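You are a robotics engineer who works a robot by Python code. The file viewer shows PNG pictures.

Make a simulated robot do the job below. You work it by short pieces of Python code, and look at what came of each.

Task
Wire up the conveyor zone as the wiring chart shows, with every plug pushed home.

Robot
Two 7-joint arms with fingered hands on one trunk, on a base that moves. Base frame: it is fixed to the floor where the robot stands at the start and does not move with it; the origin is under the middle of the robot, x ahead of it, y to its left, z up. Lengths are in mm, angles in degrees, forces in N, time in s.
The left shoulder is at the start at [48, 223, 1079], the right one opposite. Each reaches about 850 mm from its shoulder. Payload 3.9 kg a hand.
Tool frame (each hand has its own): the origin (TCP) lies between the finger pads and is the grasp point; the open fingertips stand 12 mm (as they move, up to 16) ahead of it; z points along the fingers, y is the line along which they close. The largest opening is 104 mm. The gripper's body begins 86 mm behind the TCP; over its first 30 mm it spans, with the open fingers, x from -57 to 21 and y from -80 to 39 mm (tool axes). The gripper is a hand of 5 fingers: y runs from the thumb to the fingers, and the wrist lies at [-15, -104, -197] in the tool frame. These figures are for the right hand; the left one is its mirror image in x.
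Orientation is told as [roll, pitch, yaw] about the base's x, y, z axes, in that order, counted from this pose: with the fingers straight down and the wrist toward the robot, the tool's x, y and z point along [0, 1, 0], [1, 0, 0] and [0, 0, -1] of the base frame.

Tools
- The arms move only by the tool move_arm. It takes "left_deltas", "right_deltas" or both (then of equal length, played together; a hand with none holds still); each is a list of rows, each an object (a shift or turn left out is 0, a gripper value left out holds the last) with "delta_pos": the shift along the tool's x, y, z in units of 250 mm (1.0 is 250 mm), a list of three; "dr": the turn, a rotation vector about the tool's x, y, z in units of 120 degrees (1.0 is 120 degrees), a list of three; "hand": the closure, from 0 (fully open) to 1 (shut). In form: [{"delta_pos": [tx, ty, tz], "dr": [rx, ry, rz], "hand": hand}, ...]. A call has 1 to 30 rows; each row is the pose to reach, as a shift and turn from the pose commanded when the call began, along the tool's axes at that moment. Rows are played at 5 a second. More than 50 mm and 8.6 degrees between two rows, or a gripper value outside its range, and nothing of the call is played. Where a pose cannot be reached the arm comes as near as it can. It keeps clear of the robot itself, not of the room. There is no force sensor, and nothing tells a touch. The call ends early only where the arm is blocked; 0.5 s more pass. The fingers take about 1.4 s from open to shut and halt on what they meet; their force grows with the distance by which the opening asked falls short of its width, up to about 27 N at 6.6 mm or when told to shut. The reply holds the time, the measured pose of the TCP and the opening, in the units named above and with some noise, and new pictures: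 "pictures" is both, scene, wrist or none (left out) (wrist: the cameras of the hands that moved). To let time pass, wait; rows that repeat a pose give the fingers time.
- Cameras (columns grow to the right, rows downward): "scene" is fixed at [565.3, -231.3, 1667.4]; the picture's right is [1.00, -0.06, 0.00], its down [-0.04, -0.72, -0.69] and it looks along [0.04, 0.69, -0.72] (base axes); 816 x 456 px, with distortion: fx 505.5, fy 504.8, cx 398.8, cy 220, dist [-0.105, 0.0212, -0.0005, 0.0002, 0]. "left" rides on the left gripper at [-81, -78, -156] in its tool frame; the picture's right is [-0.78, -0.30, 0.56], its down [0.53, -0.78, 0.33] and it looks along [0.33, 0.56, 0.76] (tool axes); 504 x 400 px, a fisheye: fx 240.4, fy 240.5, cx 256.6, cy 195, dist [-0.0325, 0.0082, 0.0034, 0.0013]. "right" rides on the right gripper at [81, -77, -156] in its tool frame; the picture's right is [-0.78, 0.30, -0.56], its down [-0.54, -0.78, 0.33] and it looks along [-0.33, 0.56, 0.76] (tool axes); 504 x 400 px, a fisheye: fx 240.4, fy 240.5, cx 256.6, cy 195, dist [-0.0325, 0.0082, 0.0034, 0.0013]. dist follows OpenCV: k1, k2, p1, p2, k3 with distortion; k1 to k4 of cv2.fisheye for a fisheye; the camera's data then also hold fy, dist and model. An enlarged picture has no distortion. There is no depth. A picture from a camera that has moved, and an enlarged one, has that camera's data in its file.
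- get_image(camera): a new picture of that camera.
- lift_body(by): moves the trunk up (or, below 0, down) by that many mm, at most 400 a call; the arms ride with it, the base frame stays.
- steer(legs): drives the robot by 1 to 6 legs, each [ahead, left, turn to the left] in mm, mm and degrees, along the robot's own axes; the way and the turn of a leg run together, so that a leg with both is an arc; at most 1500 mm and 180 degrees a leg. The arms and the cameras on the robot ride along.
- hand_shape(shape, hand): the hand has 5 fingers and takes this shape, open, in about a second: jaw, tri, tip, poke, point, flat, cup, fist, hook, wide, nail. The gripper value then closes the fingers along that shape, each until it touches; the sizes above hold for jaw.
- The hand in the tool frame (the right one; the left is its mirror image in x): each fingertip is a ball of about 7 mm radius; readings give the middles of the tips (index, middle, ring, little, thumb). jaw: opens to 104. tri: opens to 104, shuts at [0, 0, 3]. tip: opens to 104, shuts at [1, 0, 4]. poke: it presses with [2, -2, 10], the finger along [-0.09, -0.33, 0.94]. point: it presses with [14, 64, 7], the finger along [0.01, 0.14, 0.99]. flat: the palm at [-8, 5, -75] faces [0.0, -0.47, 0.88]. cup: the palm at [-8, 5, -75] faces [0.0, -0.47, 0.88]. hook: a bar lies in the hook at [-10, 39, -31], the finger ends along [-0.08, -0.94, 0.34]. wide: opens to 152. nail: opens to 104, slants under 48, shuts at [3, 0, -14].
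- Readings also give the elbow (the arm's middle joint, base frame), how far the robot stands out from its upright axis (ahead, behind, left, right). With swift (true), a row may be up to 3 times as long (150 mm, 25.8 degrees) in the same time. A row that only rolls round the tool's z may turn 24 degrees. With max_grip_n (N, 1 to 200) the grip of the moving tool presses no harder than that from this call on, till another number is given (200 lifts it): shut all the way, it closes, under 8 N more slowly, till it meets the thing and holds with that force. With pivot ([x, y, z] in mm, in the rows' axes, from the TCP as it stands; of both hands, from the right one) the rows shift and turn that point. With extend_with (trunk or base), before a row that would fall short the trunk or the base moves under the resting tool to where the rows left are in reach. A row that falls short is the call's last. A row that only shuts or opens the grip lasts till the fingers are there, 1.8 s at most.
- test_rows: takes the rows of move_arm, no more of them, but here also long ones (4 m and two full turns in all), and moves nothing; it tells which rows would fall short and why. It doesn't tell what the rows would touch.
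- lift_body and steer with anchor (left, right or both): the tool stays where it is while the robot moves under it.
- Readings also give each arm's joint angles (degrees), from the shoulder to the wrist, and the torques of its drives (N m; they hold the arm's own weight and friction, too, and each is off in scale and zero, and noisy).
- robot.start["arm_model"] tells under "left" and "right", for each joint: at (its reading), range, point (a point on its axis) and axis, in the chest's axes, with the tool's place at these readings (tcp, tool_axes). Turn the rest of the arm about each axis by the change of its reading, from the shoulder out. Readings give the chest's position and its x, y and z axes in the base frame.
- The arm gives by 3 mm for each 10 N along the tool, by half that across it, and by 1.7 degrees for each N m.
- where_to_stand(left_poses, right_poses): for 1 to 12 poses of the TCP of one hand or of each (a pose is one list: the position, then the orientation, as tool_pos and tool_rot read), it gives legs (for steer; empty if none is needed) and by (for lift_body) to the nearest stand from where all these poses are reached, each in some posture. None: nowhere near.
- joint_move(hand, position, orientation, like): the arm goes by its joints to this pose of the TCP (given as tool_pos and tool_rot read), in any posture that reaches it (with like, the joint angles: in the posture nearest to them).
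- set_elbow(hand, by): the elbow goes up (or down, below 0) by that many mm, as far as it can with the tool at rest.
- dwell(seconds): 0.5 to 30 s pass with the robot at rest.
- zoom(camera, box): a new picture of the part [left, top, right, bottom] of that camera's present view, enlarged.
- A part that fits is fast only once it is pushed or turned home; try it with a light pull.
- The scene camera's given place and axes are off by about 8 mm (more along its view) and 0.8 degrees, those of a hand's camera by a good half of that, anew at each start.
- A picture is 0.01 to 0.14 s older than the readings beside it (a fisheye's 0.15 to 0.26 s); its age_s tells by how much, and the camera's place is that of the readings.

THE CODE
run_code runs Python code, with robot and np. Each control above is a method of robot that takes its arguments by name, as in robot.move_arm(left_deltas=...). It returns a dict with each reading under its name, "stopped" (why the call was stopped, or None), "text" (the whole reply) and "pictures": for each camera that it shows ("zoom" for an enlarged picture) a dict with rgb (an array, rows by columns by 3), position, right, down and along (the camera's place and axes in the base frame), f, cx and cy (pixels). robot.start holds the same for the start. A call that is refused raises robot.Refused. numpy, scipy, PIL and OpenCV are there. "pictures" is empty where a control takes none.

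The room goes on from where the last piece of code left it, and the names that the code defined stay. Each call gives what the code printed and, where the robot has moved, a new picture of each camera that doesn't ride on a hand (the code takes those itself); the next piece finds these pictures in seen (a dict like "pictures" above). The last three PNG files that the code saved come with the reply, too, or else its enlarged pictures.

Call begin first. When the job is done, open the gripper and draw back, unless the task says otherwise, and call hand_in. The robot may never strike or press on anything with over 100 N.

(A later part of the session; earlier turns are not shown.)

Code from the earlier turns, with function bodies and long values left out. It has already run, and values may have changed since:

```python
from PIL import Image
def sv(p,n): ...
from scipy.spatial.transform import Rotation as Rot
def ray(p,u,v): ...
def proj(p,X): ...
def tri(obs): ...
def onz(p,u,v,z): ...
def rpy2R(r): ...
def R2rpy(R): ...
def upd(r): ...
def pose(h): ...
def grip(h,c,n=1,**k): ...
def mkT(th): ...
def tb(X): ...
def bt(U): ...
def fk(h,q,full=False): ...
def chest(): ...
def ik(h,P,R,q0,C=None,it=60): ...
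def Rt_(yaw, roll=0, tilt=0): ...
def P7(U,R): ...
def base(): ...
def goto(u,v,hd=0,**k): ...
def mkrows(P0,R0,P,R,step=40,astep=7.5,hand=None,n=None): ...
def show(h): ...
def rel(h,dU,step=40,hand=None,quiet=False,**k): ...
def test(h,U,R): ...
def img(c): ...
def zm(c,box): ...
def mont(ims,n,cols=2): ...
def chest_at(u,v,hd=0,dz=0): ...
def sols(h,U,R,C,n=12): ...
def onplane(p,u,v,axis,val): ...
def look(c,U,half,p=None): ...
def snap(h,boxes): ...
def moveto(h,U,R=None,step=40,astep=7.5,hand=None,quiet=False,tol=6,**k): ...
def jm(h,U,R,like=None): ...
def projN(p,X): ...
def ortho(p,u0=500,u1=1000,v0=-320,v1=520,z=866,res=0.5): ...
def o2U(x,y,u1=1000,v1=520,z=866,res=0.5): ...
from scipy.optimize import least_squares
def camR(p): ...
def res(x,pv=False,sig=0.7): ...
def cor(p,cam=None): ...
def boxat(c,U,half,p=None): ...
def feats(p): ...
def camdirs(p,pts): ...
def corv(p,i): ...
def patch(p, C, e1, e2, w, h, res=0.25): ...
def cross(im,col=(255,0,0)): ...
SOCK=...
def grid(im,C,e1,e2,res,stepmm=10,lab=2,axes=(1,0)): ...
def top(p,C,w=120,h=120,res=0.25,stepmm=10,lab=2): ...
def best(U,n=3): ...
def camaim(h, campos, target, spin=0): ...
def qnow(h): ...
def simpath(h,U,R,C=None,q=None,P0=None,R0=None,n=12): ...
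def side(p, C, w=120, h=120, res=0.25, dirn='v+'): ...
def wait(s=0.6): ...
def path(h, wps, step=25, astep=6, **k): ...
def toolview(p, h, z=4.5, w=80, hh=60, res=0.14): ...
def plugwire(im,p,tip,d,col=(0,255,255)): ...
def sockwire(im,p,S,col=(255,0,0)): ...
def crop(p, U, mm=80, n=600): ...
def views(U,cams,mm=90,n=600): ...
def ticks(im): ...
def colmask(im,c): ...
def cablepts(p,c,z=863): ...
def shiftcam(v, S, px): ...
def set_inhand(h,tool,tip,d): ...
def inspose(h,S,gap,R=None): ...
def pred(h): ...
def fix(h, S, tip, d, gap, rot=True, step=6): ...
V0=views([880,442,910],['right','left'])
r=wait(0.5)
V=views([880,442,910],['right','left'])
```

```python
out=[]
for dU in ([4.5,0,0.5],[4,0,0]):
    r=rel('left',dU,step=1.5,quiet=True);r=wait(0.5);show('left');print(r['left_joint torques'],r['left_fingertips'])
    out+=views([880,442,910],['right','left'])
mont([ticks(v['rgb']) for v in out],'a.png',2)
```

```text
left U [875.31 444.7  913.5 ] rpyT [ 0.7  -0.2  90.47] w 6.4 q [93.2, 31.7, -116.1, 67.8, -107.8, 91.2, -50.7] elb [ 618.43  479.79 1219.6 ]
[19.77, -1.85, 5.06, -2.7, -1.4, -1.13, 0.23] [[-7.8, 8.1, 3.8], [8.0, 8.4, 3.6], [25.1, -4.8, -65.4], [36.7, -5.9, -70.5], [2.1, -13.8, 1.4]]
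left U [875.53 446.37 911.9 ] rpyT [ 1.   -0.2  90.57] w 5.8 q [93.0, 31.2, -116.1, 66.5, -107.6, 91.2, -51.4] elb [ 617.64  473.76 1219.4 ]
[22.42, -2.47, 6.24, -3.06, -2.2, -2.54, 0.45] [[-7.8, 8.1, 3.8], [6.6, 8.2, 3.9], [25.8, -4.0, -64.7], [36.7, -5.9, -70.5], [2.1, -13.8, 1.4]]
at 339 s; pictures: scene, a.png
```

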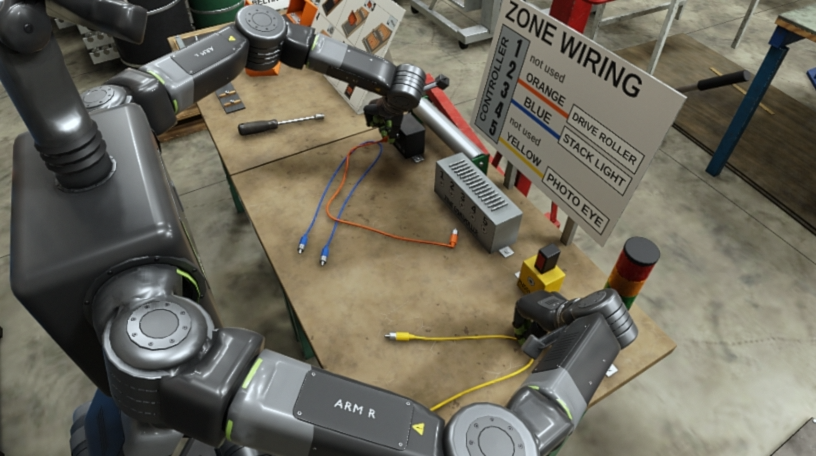

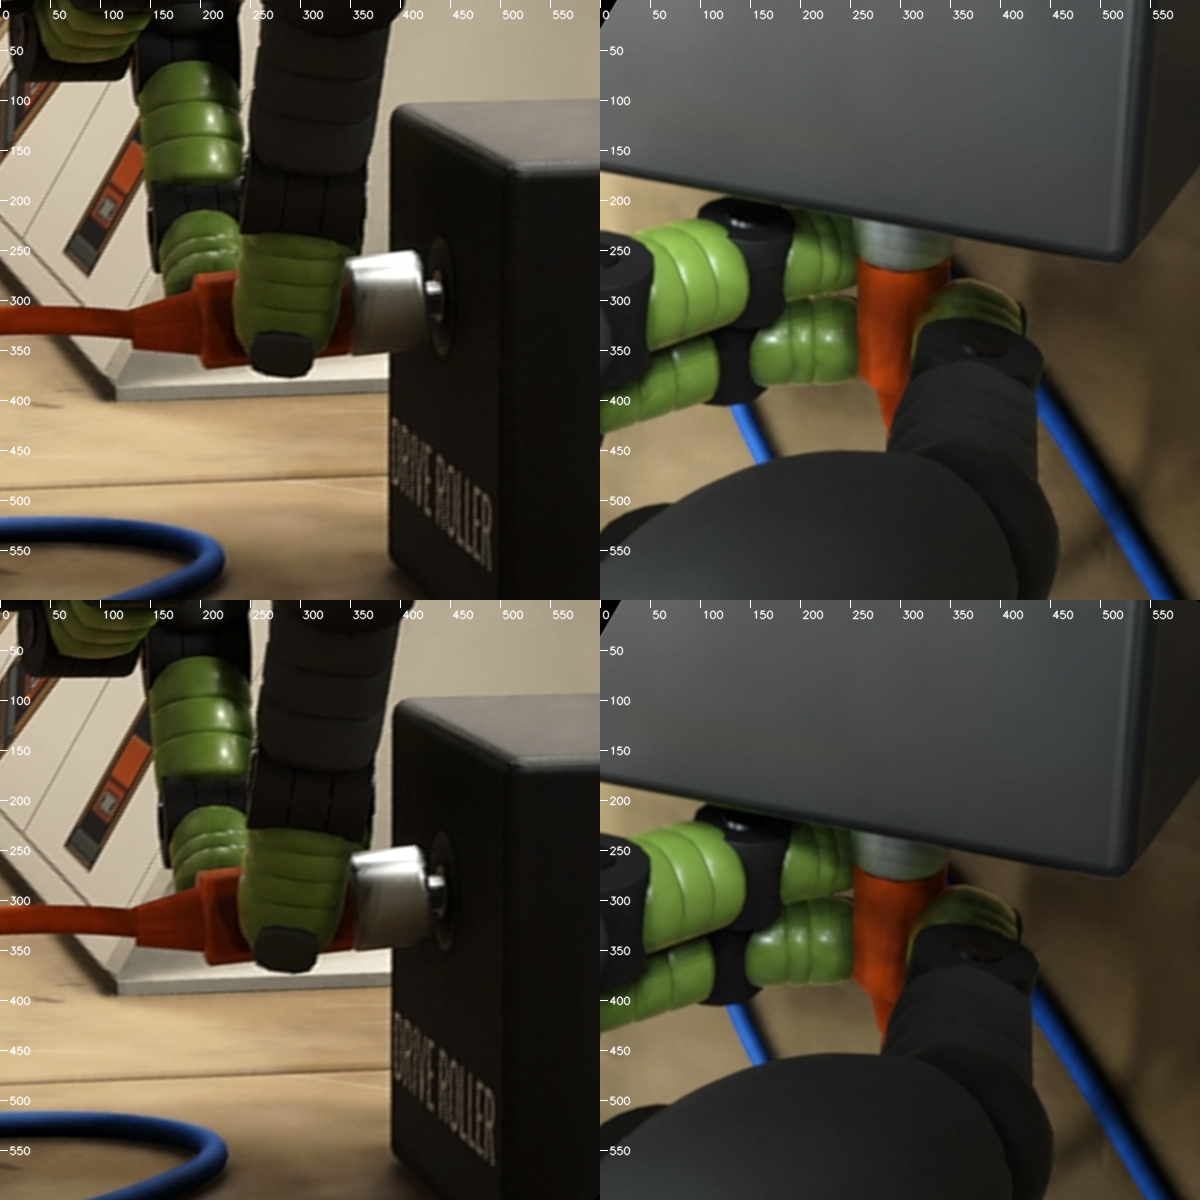

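```python
def pivot(h,C,rotvec_t,dU=[0,0,0],n=3,**k):
    P,R=pose(h);Q=Rot.from_rotvec(bt(np.radians(rotvec_t))).as_matrix();Pn=bt(C)+Q@(P-bt(C))+bt(dU)
    return upd(robot.move_arm(**{h+'_deltas':mkrows(P,R,Pn,Q@R,n=n)},**k))
r=rel('left',[-7,0,0],step=3.5,quiet=True);print(r['left_joint torques'])
r=pivot('left',[904,442,909.6],[0,3.5,0],[0,0,0.3]);r=wait(0.5);show('left');print(r['left_joint torques'])
out=views([880,442,910],['right','left'])
r=rel('left',[8,0,0],step=1.6,quiet=True,max_grip_n=24,hand=1.0);r=wait(0.5);show('left');print(r['left_joint torques'],r['left_fingertips'])
out+=views([880,442,910],['right','left'])
mont([ticks(v['rgb']) for v in out],'a.png',2)
```

```text
[18.97, -0.77, 4.98, -1.65, -0.98, -0.71, 0.21]
left U [873.52 443.44 914.6 ] rpyT [ 4.   -0.1  90.17] w 6.0 q [93.0, 30.4, -115.8, 65.0, -106.1, 92.9, -54.4] elb [ 622.96  470.98 1221.4 ]
[19.82, 0.06, 4.1, -2.21, -1.05, 0.02, 0.17]
left U [877.07 445.65 912.8 ] rpyT [ 4.3  -0.3  90.67] w 4.3 q [92.4, 29.1, -115.7, 61.9, -105.7, 92.9, -55.8] elb [ 623.04  465.88 1216.2 ]
[22.93, -3.84, 6.64, -2.65, -1.78, -2.76, 0.39] [[-9.2, 7.2, 3.8], [5.5, 6.9, 3.0], [25.8, -4.0, -64.7], [36.7, -5.9, -70.5], [1.8, -13.8, 3.1]]
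at 343 s; pictures: scene, a.png
```

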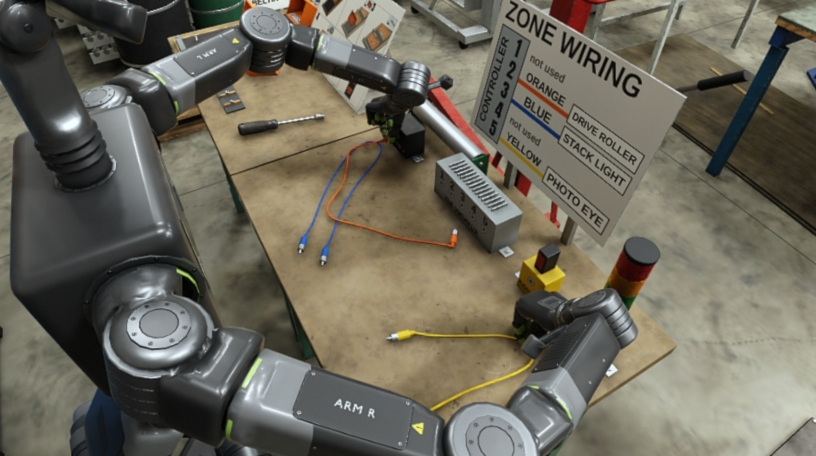

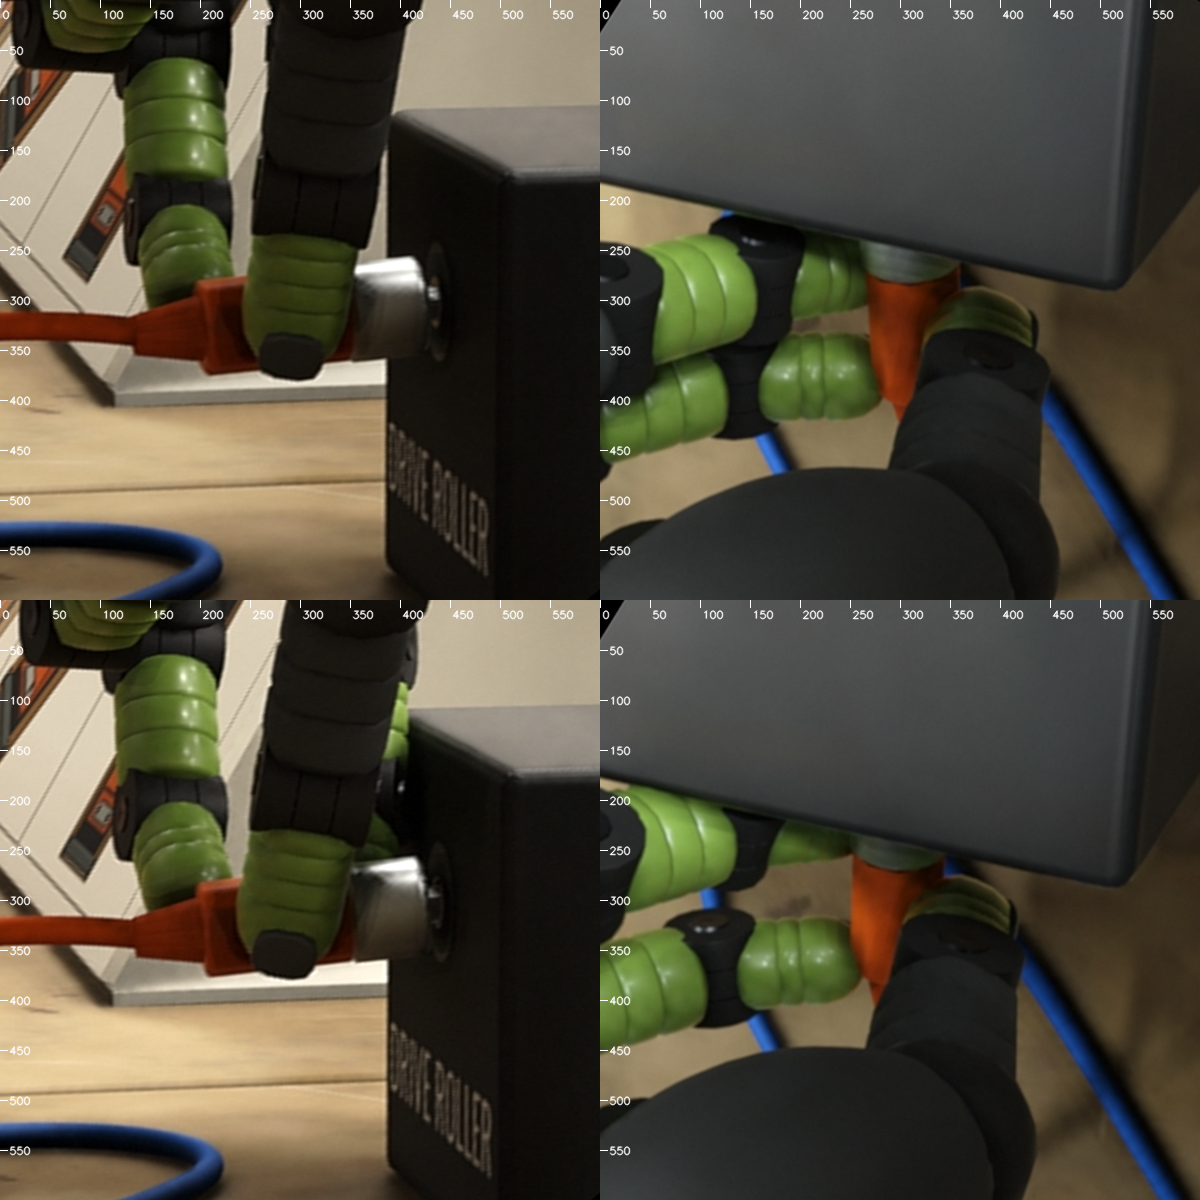

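```python
r=rel('left',[-9,0,0],step=3,quiet=True,max_grip_n=18,hand=1.0);r=wait(0.5);show('left');print(r['left_joint torques'],r['left_fingertips'])
out=views([880,442,910],['right','left'])
r=rel('left',[-6,0,0],step=1.5,quiet=True);r=wait(0.5);show('left');print(r['left_joint torques'],r['left_fingertips'])
out+=views([880,442,910],['right','left'])
mont([ticks(v['rgb']) for v in out],'a.png',2)
```

```text
left U [875.66 444.98 914.4 ] rpyT [ 3.7  -0.1  90.27] w 5.6 q [93.1, 30.5, -115.7, 65.1, -106.2, 92.8, -54.2] elb [ 621.65  471.48 1220.5 ]
[18.0, 0.6, 3.71, -0.96, -0.13, 1.1, -0.07] [[-8.4, 8.4, 4.2], [8.0, 6.7, 2.6], [25.8, -4.0, -64.7], [36.7, -5.9, -70.5], [0.9, -15.6, 3.0]]
left U [872.73 441.71 915.1 ] rpyT [ 3.4   0.   90.07] w 5.4 q [93.6, 31.4, -115.8, 67.2, -106.4, 93.0, -53.0] elb [ 615.41  477.76 1222.5 ]
[16.16, 1.12, 2.91, -0.44, 0.52, 2.17, -0.27] [[-9.6, 9.4, 4.4], [8.9, 8.0, 2.6], [25.8, -4.0, -64.7], [36.7, -5.9, -70.5], [-2.0, -13.9, 3.2]]
at 347 s; pictures: scene, a.png
```

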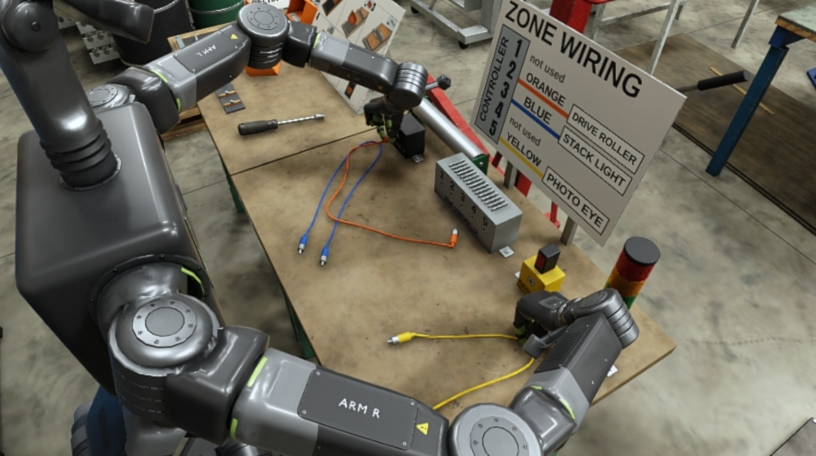

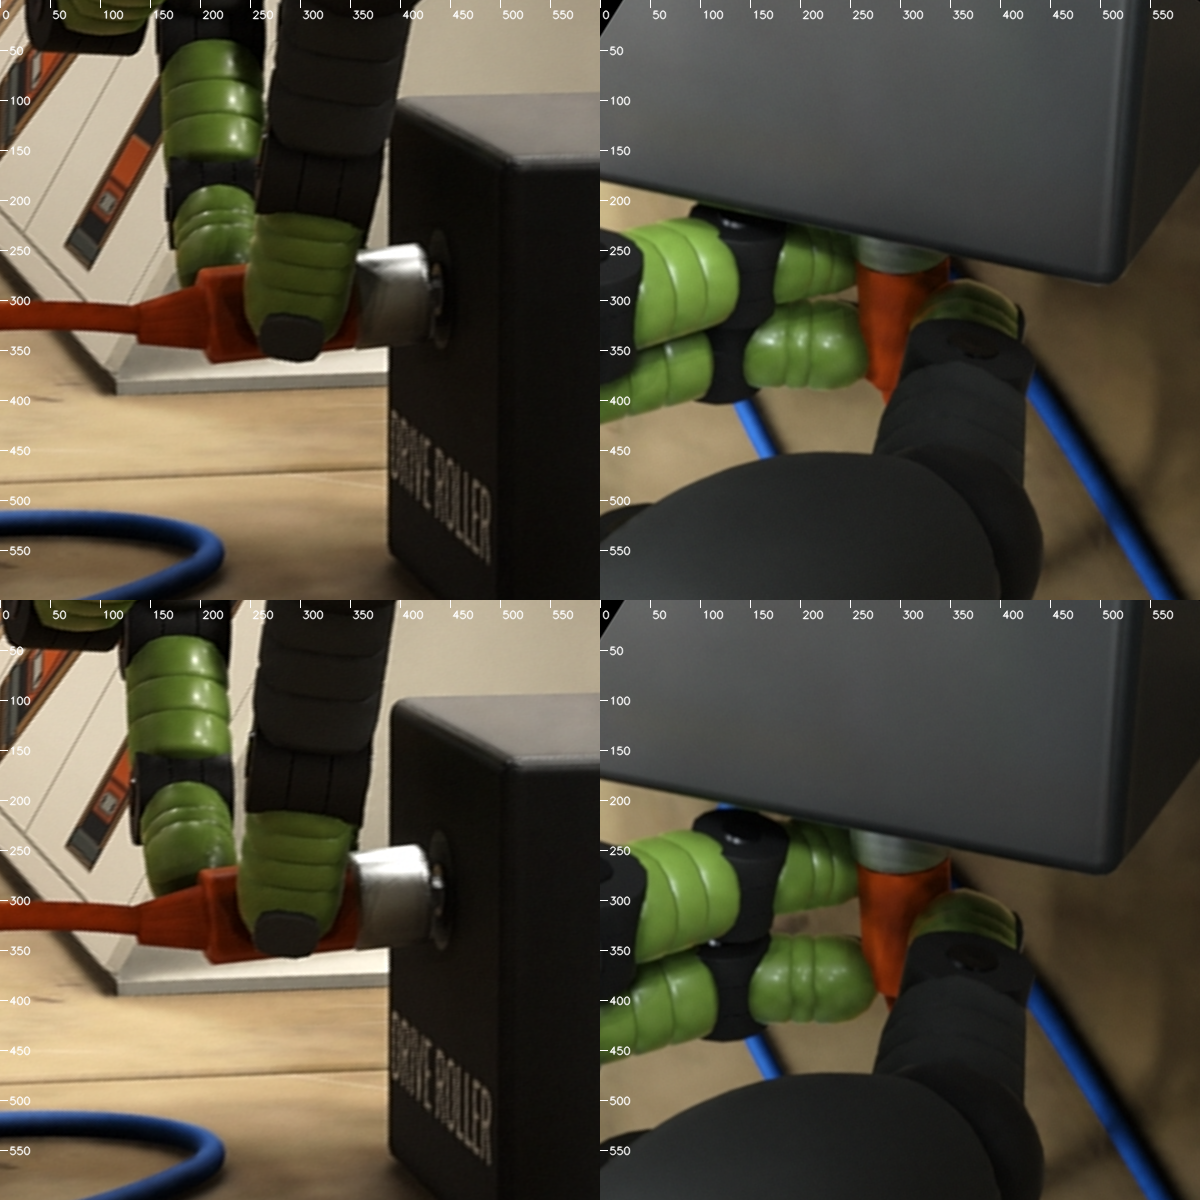

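```python
r=rel('left',[4,0,0],step=4,quiet=True)
r=grip('left',0.68,2)
r=moveto('left',[852,443,911],Rt_(90),step=8,astep=3)
r=upd(robot.hand_shape(shape='tip',hand='left'));r=grip('left',0.72,2);r=wait(0.5)
r=moveto('left',[857,443,909.8],Rt_(90),step=8,astep=3);r=wait(0.5);show('left');print(r['left_joint torques'],r['left_fingertips'])
out=views([875,442,910],['right','left'])
r=grip('left',1.0,1,max_grip_n=18);r=wait(0.5);print(r['left_width'],r['left_joint torques'],r['left_fingertips'])
out+=views([875,442,910],['right','left'])
mont([ticks(v['rgb']) for v in out],'a.png',2)
```

```text
left U [850.56 442.34 911.7 ] rpyT [-0.1  -0.1  90.17] w 32.4 q [94.5, 36.0, -116.3, 77.5, -109.1, 92.3, -45.4] elb [ 603.83  502.58 1226.  ]
left U [856.37 443.74 909.1 ] rpyT [ 0.1   0.2  89.57] w 28.3 q [94.0, 35.2, -116.2, 75.6, -109.2, 91.6, -46.7] elb [ 608.07  497.44 1225.1 ]
left U [856.49 444.23 909.2 ] rpyT [ 0.1   0.2  89.57] w 28.3 q [94.0, 35.2, -116.3, 75.5, -109.2, 91.6, -46.8] elb [ 608.07  497.44 1225.1 ]
[17.38, -0.73, 4.61, -1.22, -0.44, 0.52, -0.02] [[-0.1, 21.0, 3.5], [9.6, -3.7, -47.1], [24.5, -7.5, -54.6], [36.7, -7.7, -61.1], [0.6, -23.2, 3.3]]
0.2 [18.36, -1.77, 5.09, -1.07, -0.66, 0.07, 0.09] [[-2.1, 4.2, 3.9], [8.3, -4.8, -55.6], [25.1, -6.7, -62.2], [35.8, -6.7, -68.0], [-0.2, -10.8, 3.3]]
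at 357 s; pictures: scene, a.png
```

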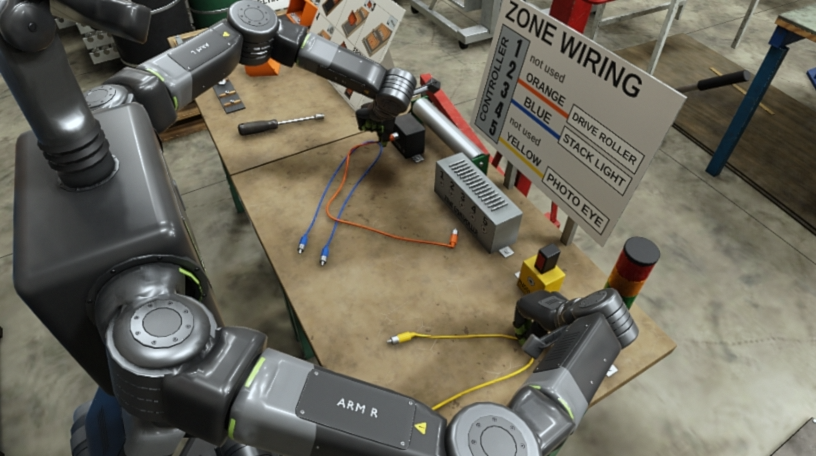

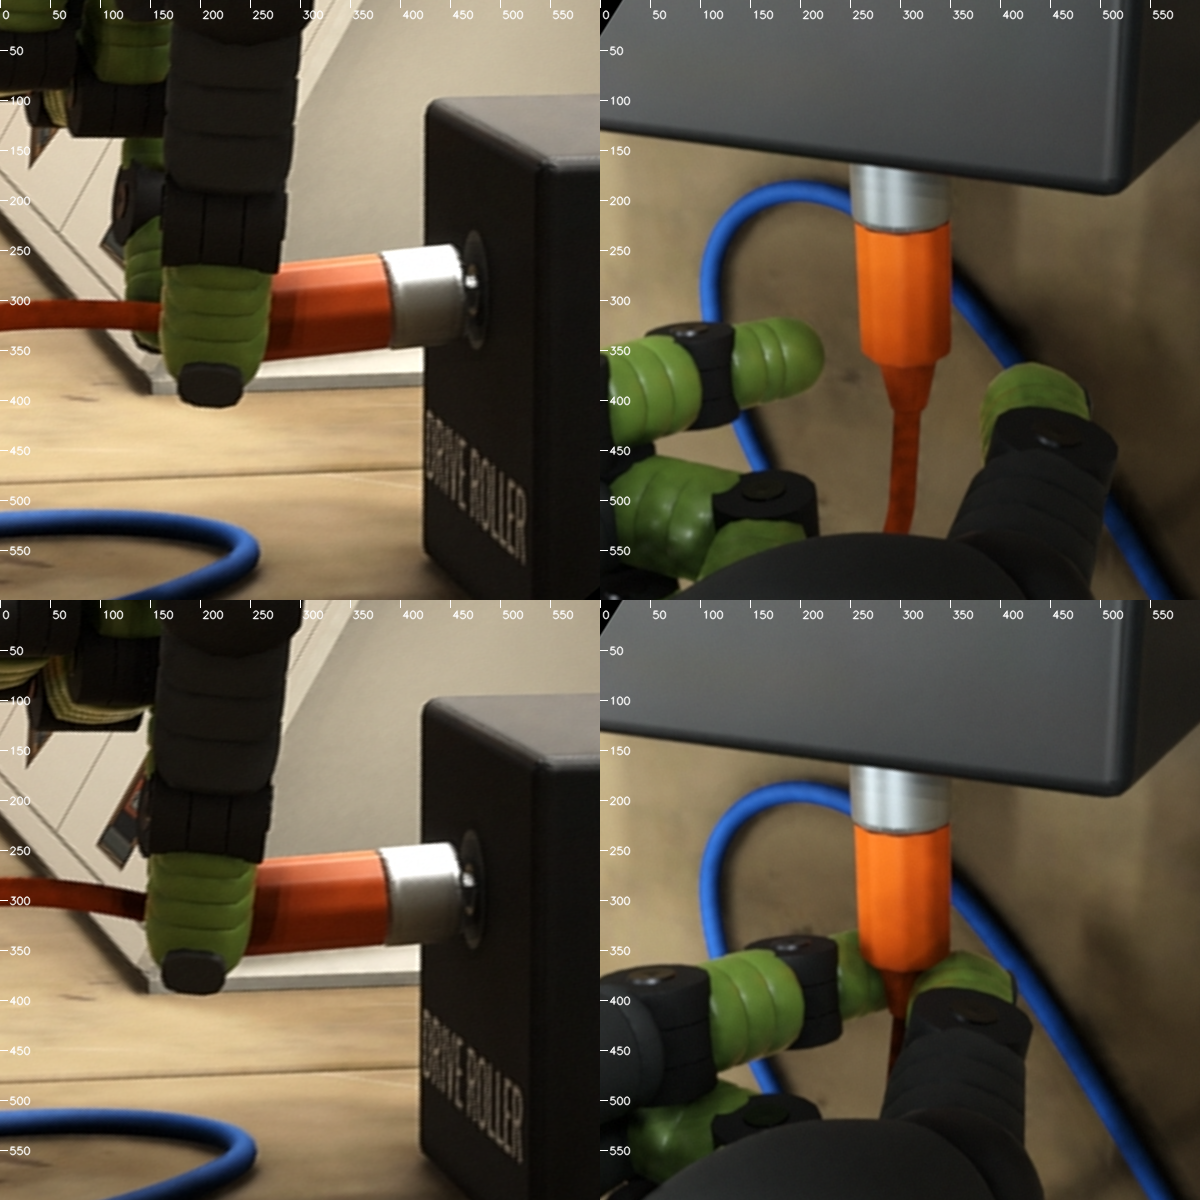

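```python
out=[]
for dU in ([7,0,1.0],[6,0,0]):
    r=rel('left',dU,step=1.75,quiet=True);r=wait(0.5);show('left');print(r['left_joint torques'],r['left_fingertips'])
    out+=views([875,442,910],['right','left'])
mont([ticks(v['rgb']) for v in out],'a.png',2)
```

```text
left U [859.41 445.31 909.  ] rpyT [ 0.5   0.   89.97] w 0.2 q [93.6, 34.3, -116.2, 73.3, -108.8, 91.5, -48.0] elb [ 607.5   494.07 1221.9 ]
[21.6, -3.1, 6.49, -2.32, -1.78, -1.74, 0.31] [[-1.8, 4.8, 4.1], [8.9, -3.0, -58.0], [25.8, -4.8, -66.5], [36.6, -4.9, -71.8], [1.9, -11.0, 1.8]]
left U [860.44 445.39 909.  ] rpyT [ 0.7  -0.   90.07] w 0.2 q [93.4, 33.7, -116.1, 72.0, -108.5, 91.5, -48.8] elb [ 613.68  487.15 1219.6 ]
[23.45, -3.7, 7.84, -3.2, -2.66, -3.26, 0.52] [[-0.6, 5.3, 5.1], [8.9, -3.0, -58.0], [25.8, -4.8, -66.5], [36.6, -4.9, -71.8], [3.2, -9.6, 2.1]]
at 360 s; pictures: scene, a.png
```

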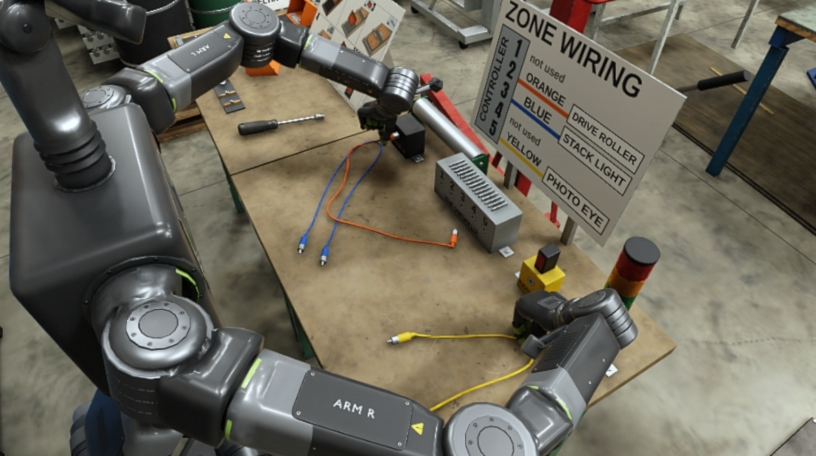

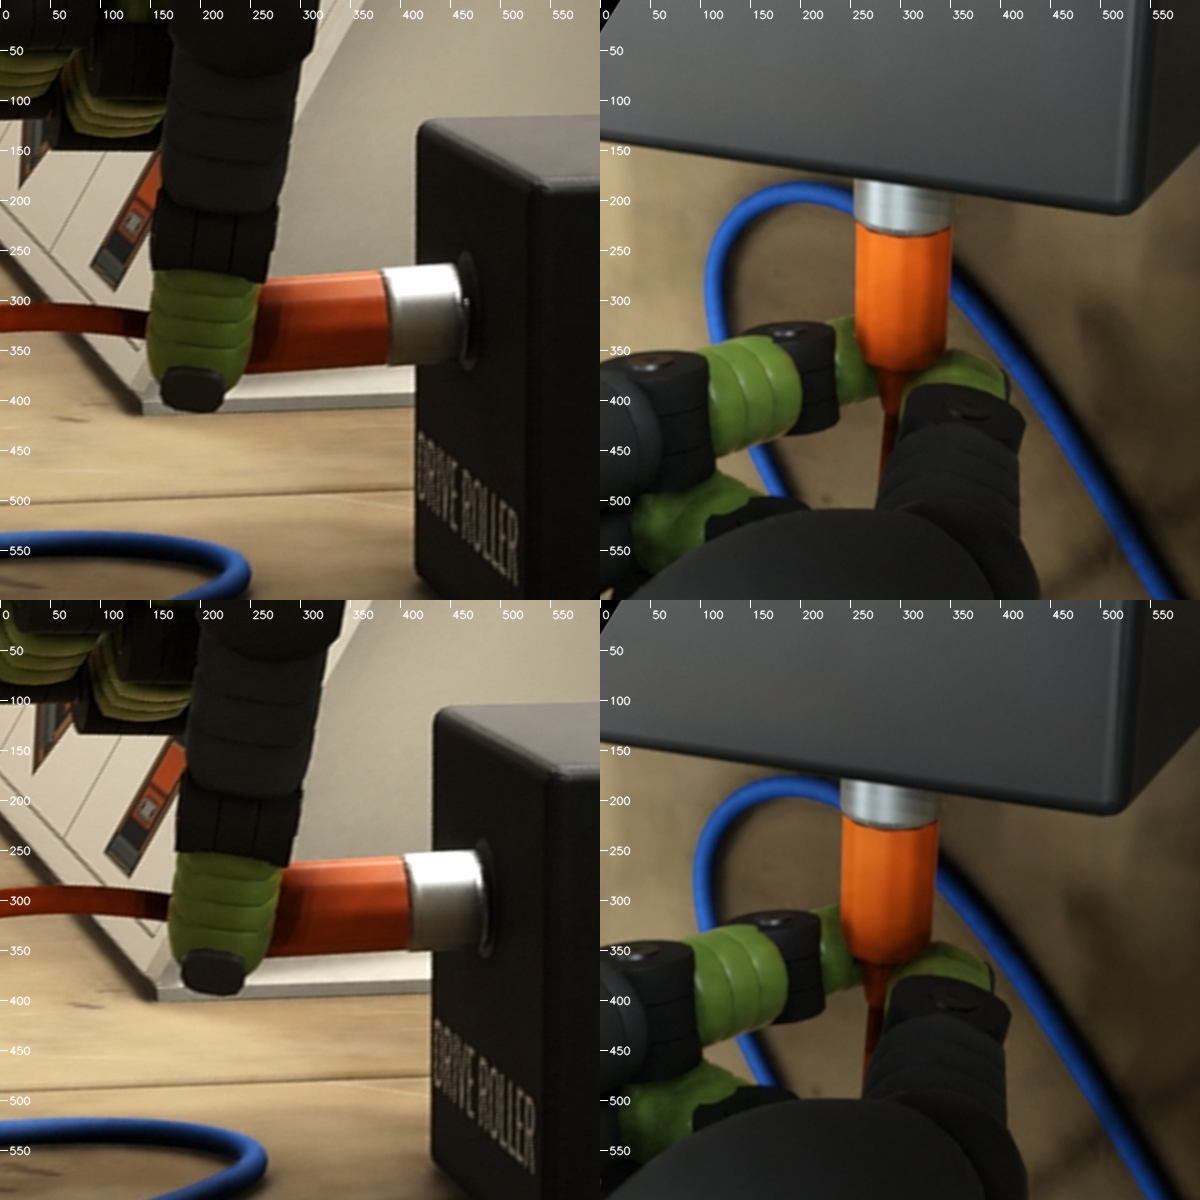

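```python
r=rel('left',[6,0,0],step=1.5,quiet=True);r=wait(0.5);show('left');print(r['left_joint torques'],r['left_fingertips'])
out=views([885,442,910],['right'],mm=60)
r=rel('left',[-17,0,0],step=4,quiet=True);r=grip('left',0.7,2);r=wait(0.5);show('left');print(r['left_joint torques'],r['left_fingertips'])
out+=views([885,442,910],['right','scene'],mm=60)
mont([ticks(v['rgb']) for v in out],'a.png',3)
```

```text
left U [862.54 445.41 910.3 ] rpyT [ 1.1  -0.1  90.37] w 0.2 q [93.0, 32.9, -116.0, 70.0, -108.2, 91.6, -50.0] elb [ 615.26  485.1  1219.3 ]
[26.21, -5.52, 9.23, -5.62, -4.2, -5.79, 0.83] [[-0.9, 5.6, 5.6], [8.9, -3.0, -58.0], [25.8, -4.8, -66.5], [36.6, -4.9, -71.8], [3.5, -10.3, 1.4]]
left U [860.27 445.03 910.3 ] rpyT [-0.1  -0.1  89.67] w 33.5 q [94.0, 34.9, -116.1, 74.8, -109.4, 91.6, -47.1] elb [ 609.83  495.53 1221.7 ]
[17.51, -0.54, 4.35, -1.12, -0.46, 0.45, 0.0] [[0.5, 22.7, 3.8], [9.3, -4.3, -47.9], [24.2, -7.4, -55.6], [36.2, -7.8, -62.2], [0.2, -23.6, 2.9]]
at 365 s; pictures: scene, a.png
```

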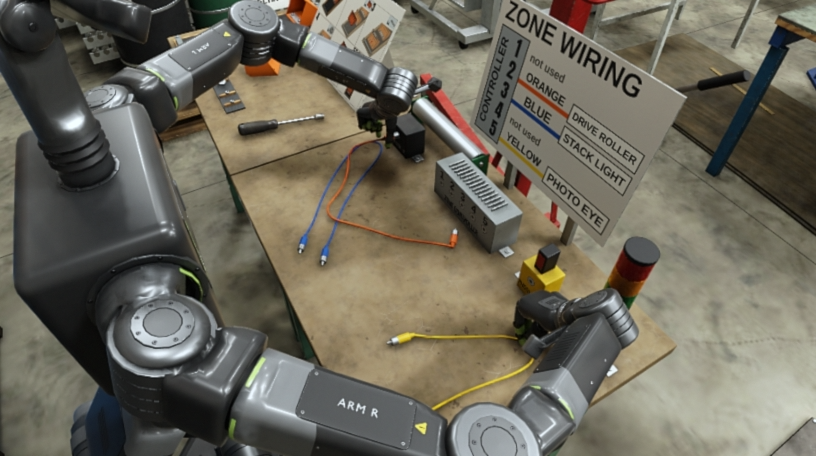

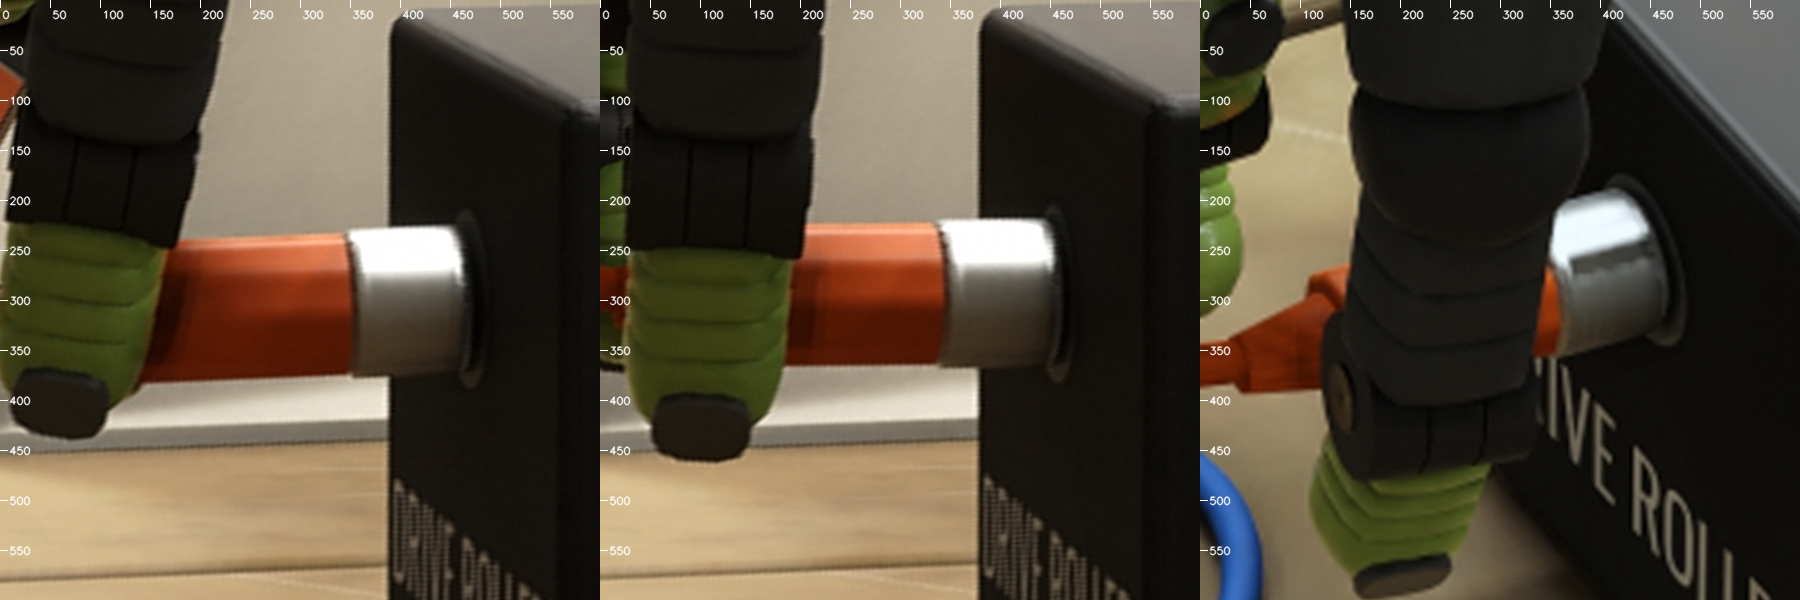

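```python
r=path('left',[([852,444,950],Rt_(90)),([790,400,1020],Rt_(100))],step=30)
r=upd(robot.hand_shape(shape='tri',hand='left'));r=grip('left',0.72,1)
s=cor(look('scene',[700,140,865],140));s2_=cor(look('scene',[830,130,867],30));b=cor(look('right',[830,130,867],35))
mont([top(s,[700,140,864],760,440,0.95,20,2),top(s2_,[830,130,867],120,120,0.25),top(b,[830,130,867],120,120,0.25)],'a.png',3)
```

```text
left U [ 788.32  400.44 1021.8 ] rpyT [ -0.2   -0.1  100.17] w 33.5 q [111.2, 36.9, -119.4, 93.4, -92.3, 105.4, -29.4] elb [ 586.51  505.39 1303.3 ]
at 370 s; pictures: scene
```

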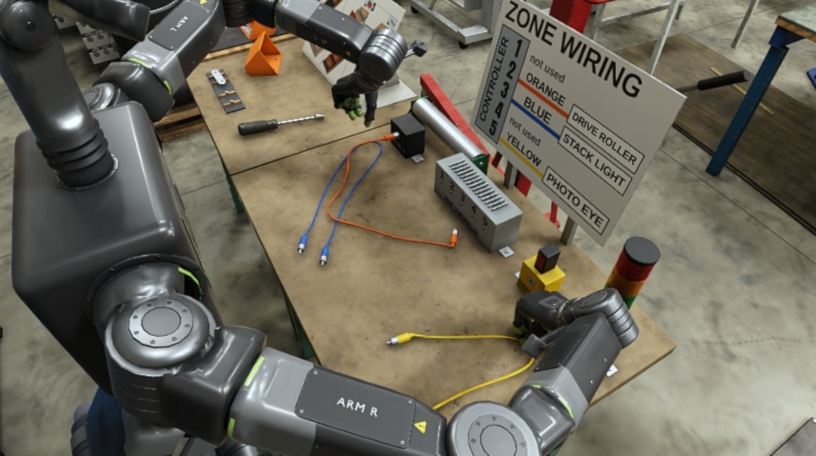

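```python
Image.fromarray(top(s,[700,140,864],760,440,0.85,20,2)).save('a.png')
mont([top(s2_,[830,130,867],120,120,0.25),top(b,[830,130,867],120,120,0.25)],'b.png',2)
```

```text
at 370 s; pictures: a.png, b.png
```

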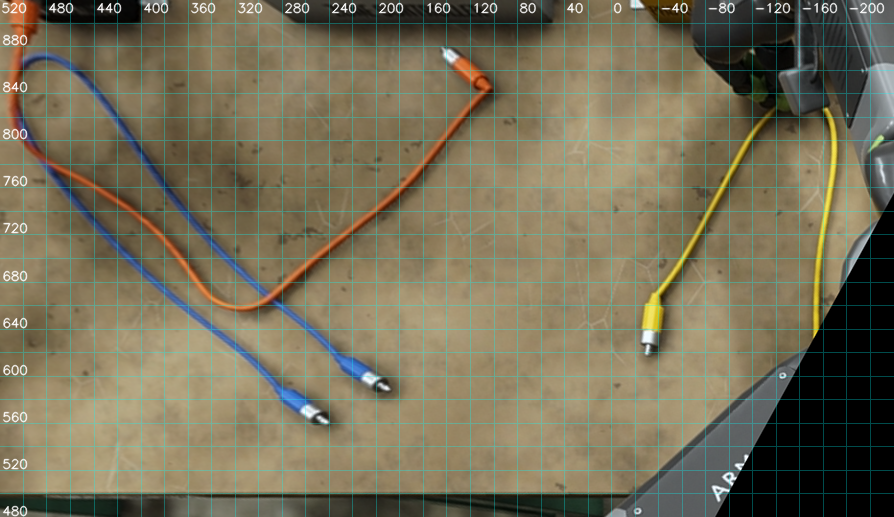

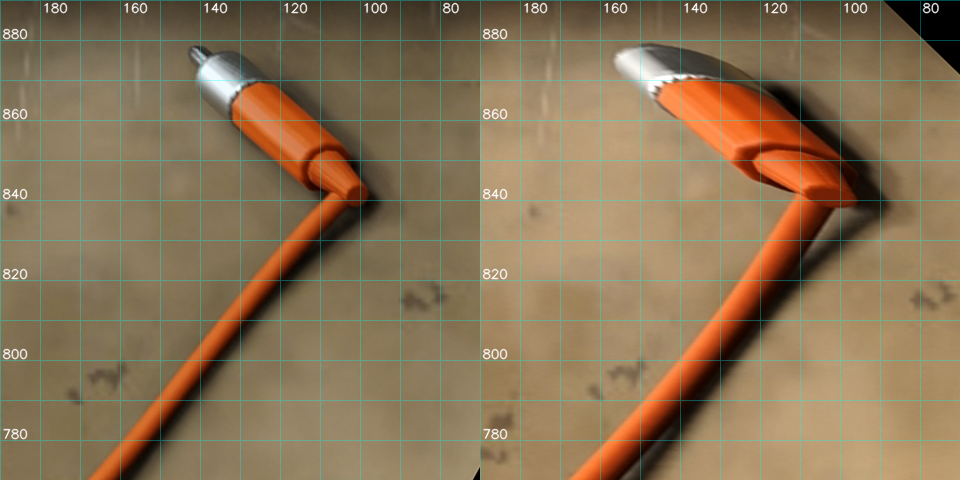

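```python
r=moveto('left',[720,330,1020],Rt_(110),quiet=True)
r=goto(320,30,-12,anchor='right');show('right');show('left');print(r['clock'])
w=[([830,130,960],Rt_(120)),([855,119,902],Rt_(122))]
if path('left',w+[([857,119,870],Rt_(122))],check=True):
    r=path('left',w,step=30);r=grip('left',0.66,2);r=wait(0.5);print(r['left_width'])
    a=cor(look('left',[857,119,867],45));s2_=cor(look('scene',[857,119,867],30));b=views([870,110,905],['right'],mm=140,n=480)[0]
    mont([top(a,[857,119,867],120,120,0.25),top(s2_,[857,119,867],120,120,0.25),b],'a.png',3)
```

```text
base [322.5   31.14 -12.03]
right U [ 837.22 -149.78  870.6 ] rpyT [ 0.3  -0.2  84.97] w 0.0 q [75.5, 20.8, -88.5, 54.8, 116.9, -64.5, -74.2] elb [ 563.51 -353.46 1133.  ]
left U [ 765.53  167.62 1018.1 ] rpyT [ 0.4   0.   98.17] w 28.8 q [113.2, 30.8, -119.1, 102.9, -77.3, 106.6, -5.3] elb [ 677.67  337.34 1316.  ]
375.0
every row is in reach
left U [854.7  117.63 902.9 ] rpyT [  0.3    0.   122.17] w 28.8 q [92.9, 13.1, -120.1, 57.4, -74.7, 103.3, -5.5] elb [ 709.6   231.69 1215.7 ]
34.7
at 379 s; pictures: scene, a.png
```

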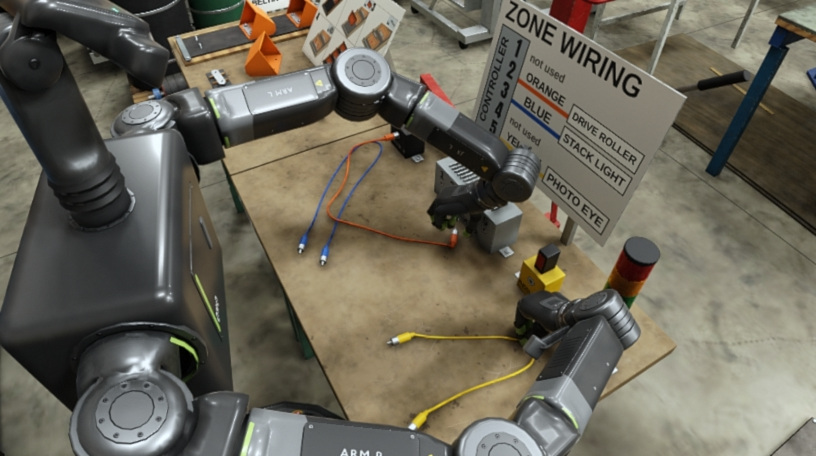

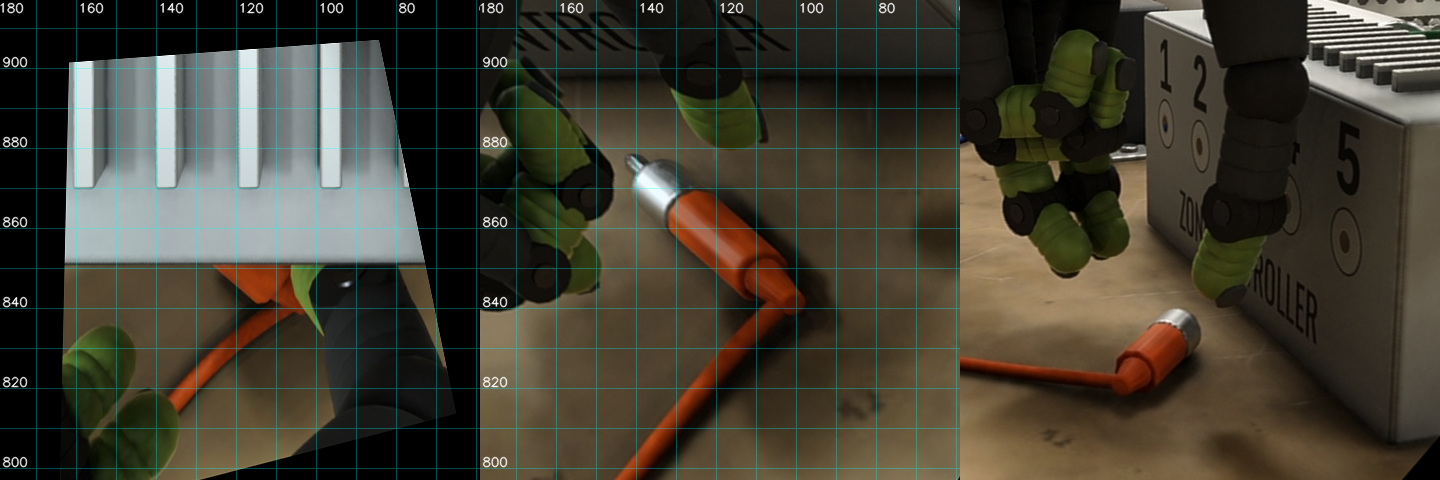

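```python
def pick(h,U,R,f=14,lift=30):
    r=moveto(h,[U[0],U[1],881],R,step=10,quiet=True)
    P,_=pose(h);r=rel(h,np.array([U[0],U[1],869.0])-tb(P),step=4)
    r=grip(h,1.0,1,max_grip_n=f);r=wait(0.5);print('closed',r[h+'_width'],r[h+'_fingertips'])
    r=rel(h,[0,0,lift],step=8);print('lifted',r[h+'_width'],r[h+'_fingertips'],r['clock'])
pick('left',[855.9,117.5],Rt_(124))
r=path('left',[([835,140,912],Rt_(110)),([845,201,914],Rt_(91))],step=20);r=wait(0.6)
V=views([865,201,910],['scene','right','left'],mm=100)
mont([ticks(v['rgb']) for v in V],'a.png',3)
```

```text
left U [856.96 119.45 872.4 ] rpyT [ -0.2    0.1  123.67] w 35.3 q [89.1, 11.5, -120.7, 53.4, -75.7, 101.1, -5.4] elb [ 707.58  223.71 1196.8 ]
closed 7.8 [[-9.5, 11.1, 4.0], [8.4, 8.0, 4.2], [24.2, -7.4, -55.6], [37.0, -7.8, -61.7], [0.5, -17.0, 3.8]]
left U [856.2  118.26 898.9 ] rpyT [ -0.4    0.   123.57] w 8.6 q [92.2, 12.9, -119.8, 56.4, -74.9, 103.2, -4.4] elb [ 708.91  229.7  1212.3 ]
lifted 8.6 [[-7.6, 10.4, 3.9], [8.4, 8.0, 4.2], [24.1, -6.1, -63.2], [36.4, -6.2, -68.6], [0.7, -15.3, 3.2]] 383.9
left U [843.06 200.17 914.  ] rpyT [ 0.2   0.2  91.27] w 8.6 q [102.2, 29.1, -126.5, 87.5, -91.7, 94.2, -21.3] elb [ 695.19  324.21 1259.9 ]
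at 389 s; pictures: scene, a.png
```

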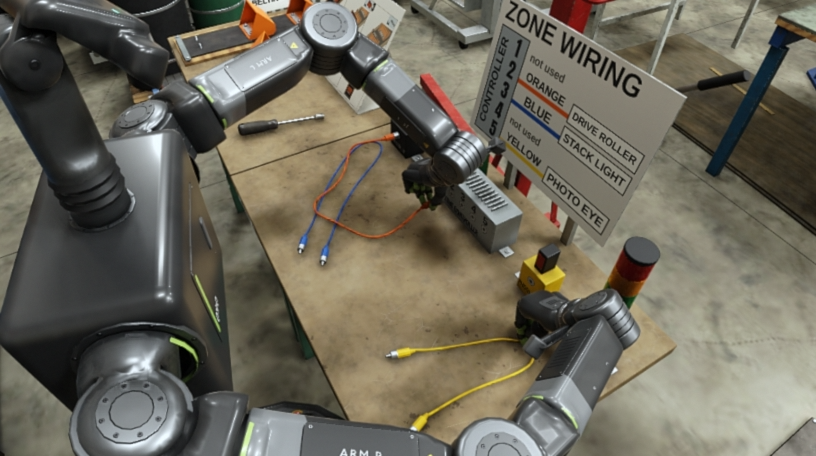

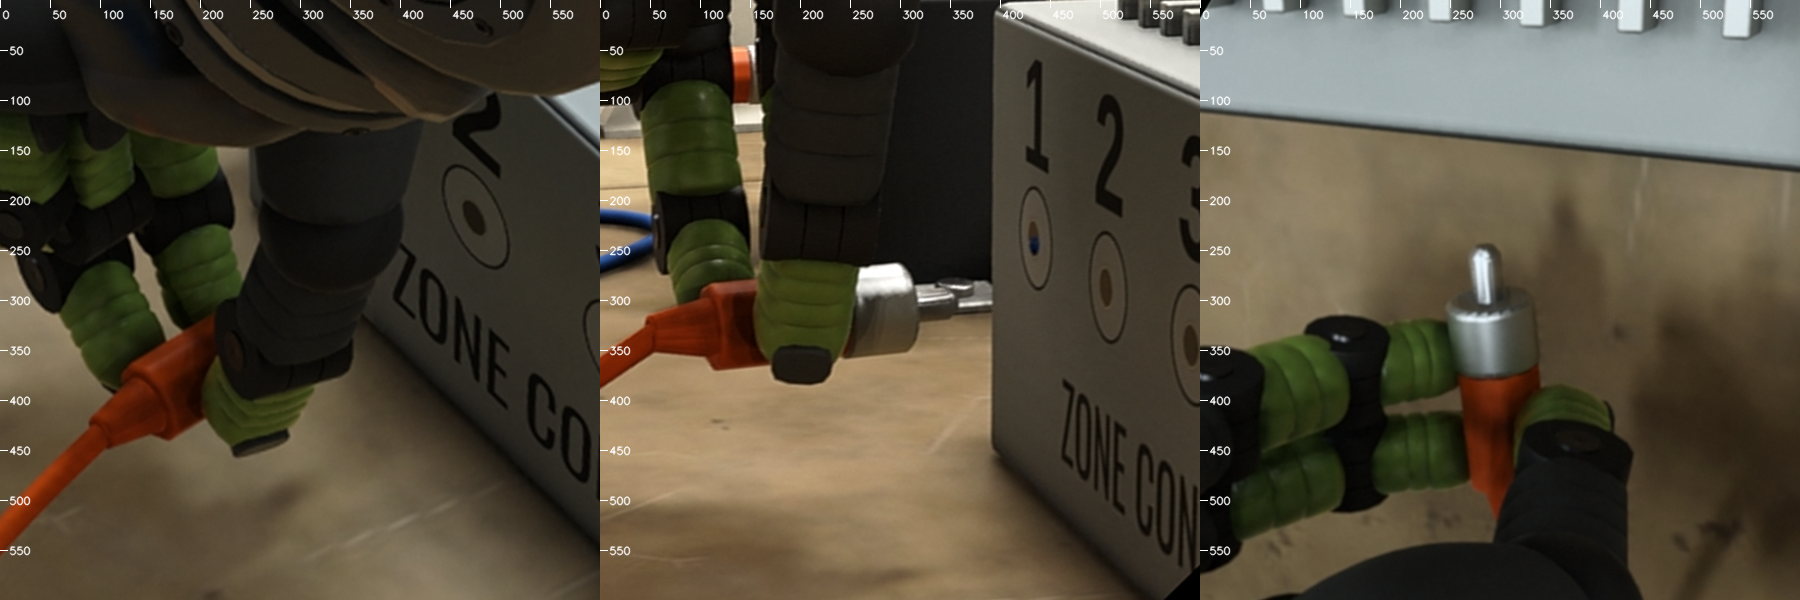

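```python
def fitplug(obs,tip0,show_=None):
    def f(x):
        d=np.array([1,x[3],x[4]]);d=d/np.linalg.norm(d)
        return np.concatenate([(projN(v,bt(x[:3]-s*d))-px) for v,s,px in obs])
    s=least_squares(f,np.r_[tip0,0,0]);x=s.x;d=np.array([1,x[3],x[4]]);d/=np.linalg.norm(d)
    print('tip',x[:3],'yaw',np.degrees(np.arctan2(d[1],d[0])).round(1),'pitch',np.degrees(np.arcsin(d[2])).round(1),'res',s.fun.round(0));return x[:3],d
S=SOCK['p2'];print([projN(v,bt(S)) for v in V[:2]])
Vs=[shiftcam(V[0],S,(476,217)),shiftcam(V[1],S,(507,287)),V[2]]
tip,d=fitplug([(Vs[2],2.25,(286,260)),(Vs[2],9.5,(290,305)),(Vs[1],53.5,(50,333)),(Vs[1],9.5,(305,308)),(Vs[0],53.5,(97,437))],[875,200,910])
mont([plugwire(v['rgb'],v,tip,d) for v in Vs],'a.png',3)
```

```text
[array([474.9, 218.7]), array([504.08, 289.93])]
tip [873.69 204.27 908.7 ] yaw 9.8 pitch 1.0 res [ 1. -2.  4. -6. -3.  2. -9. -5.  3. -3.]
at 389 s; pictures: a.png
```

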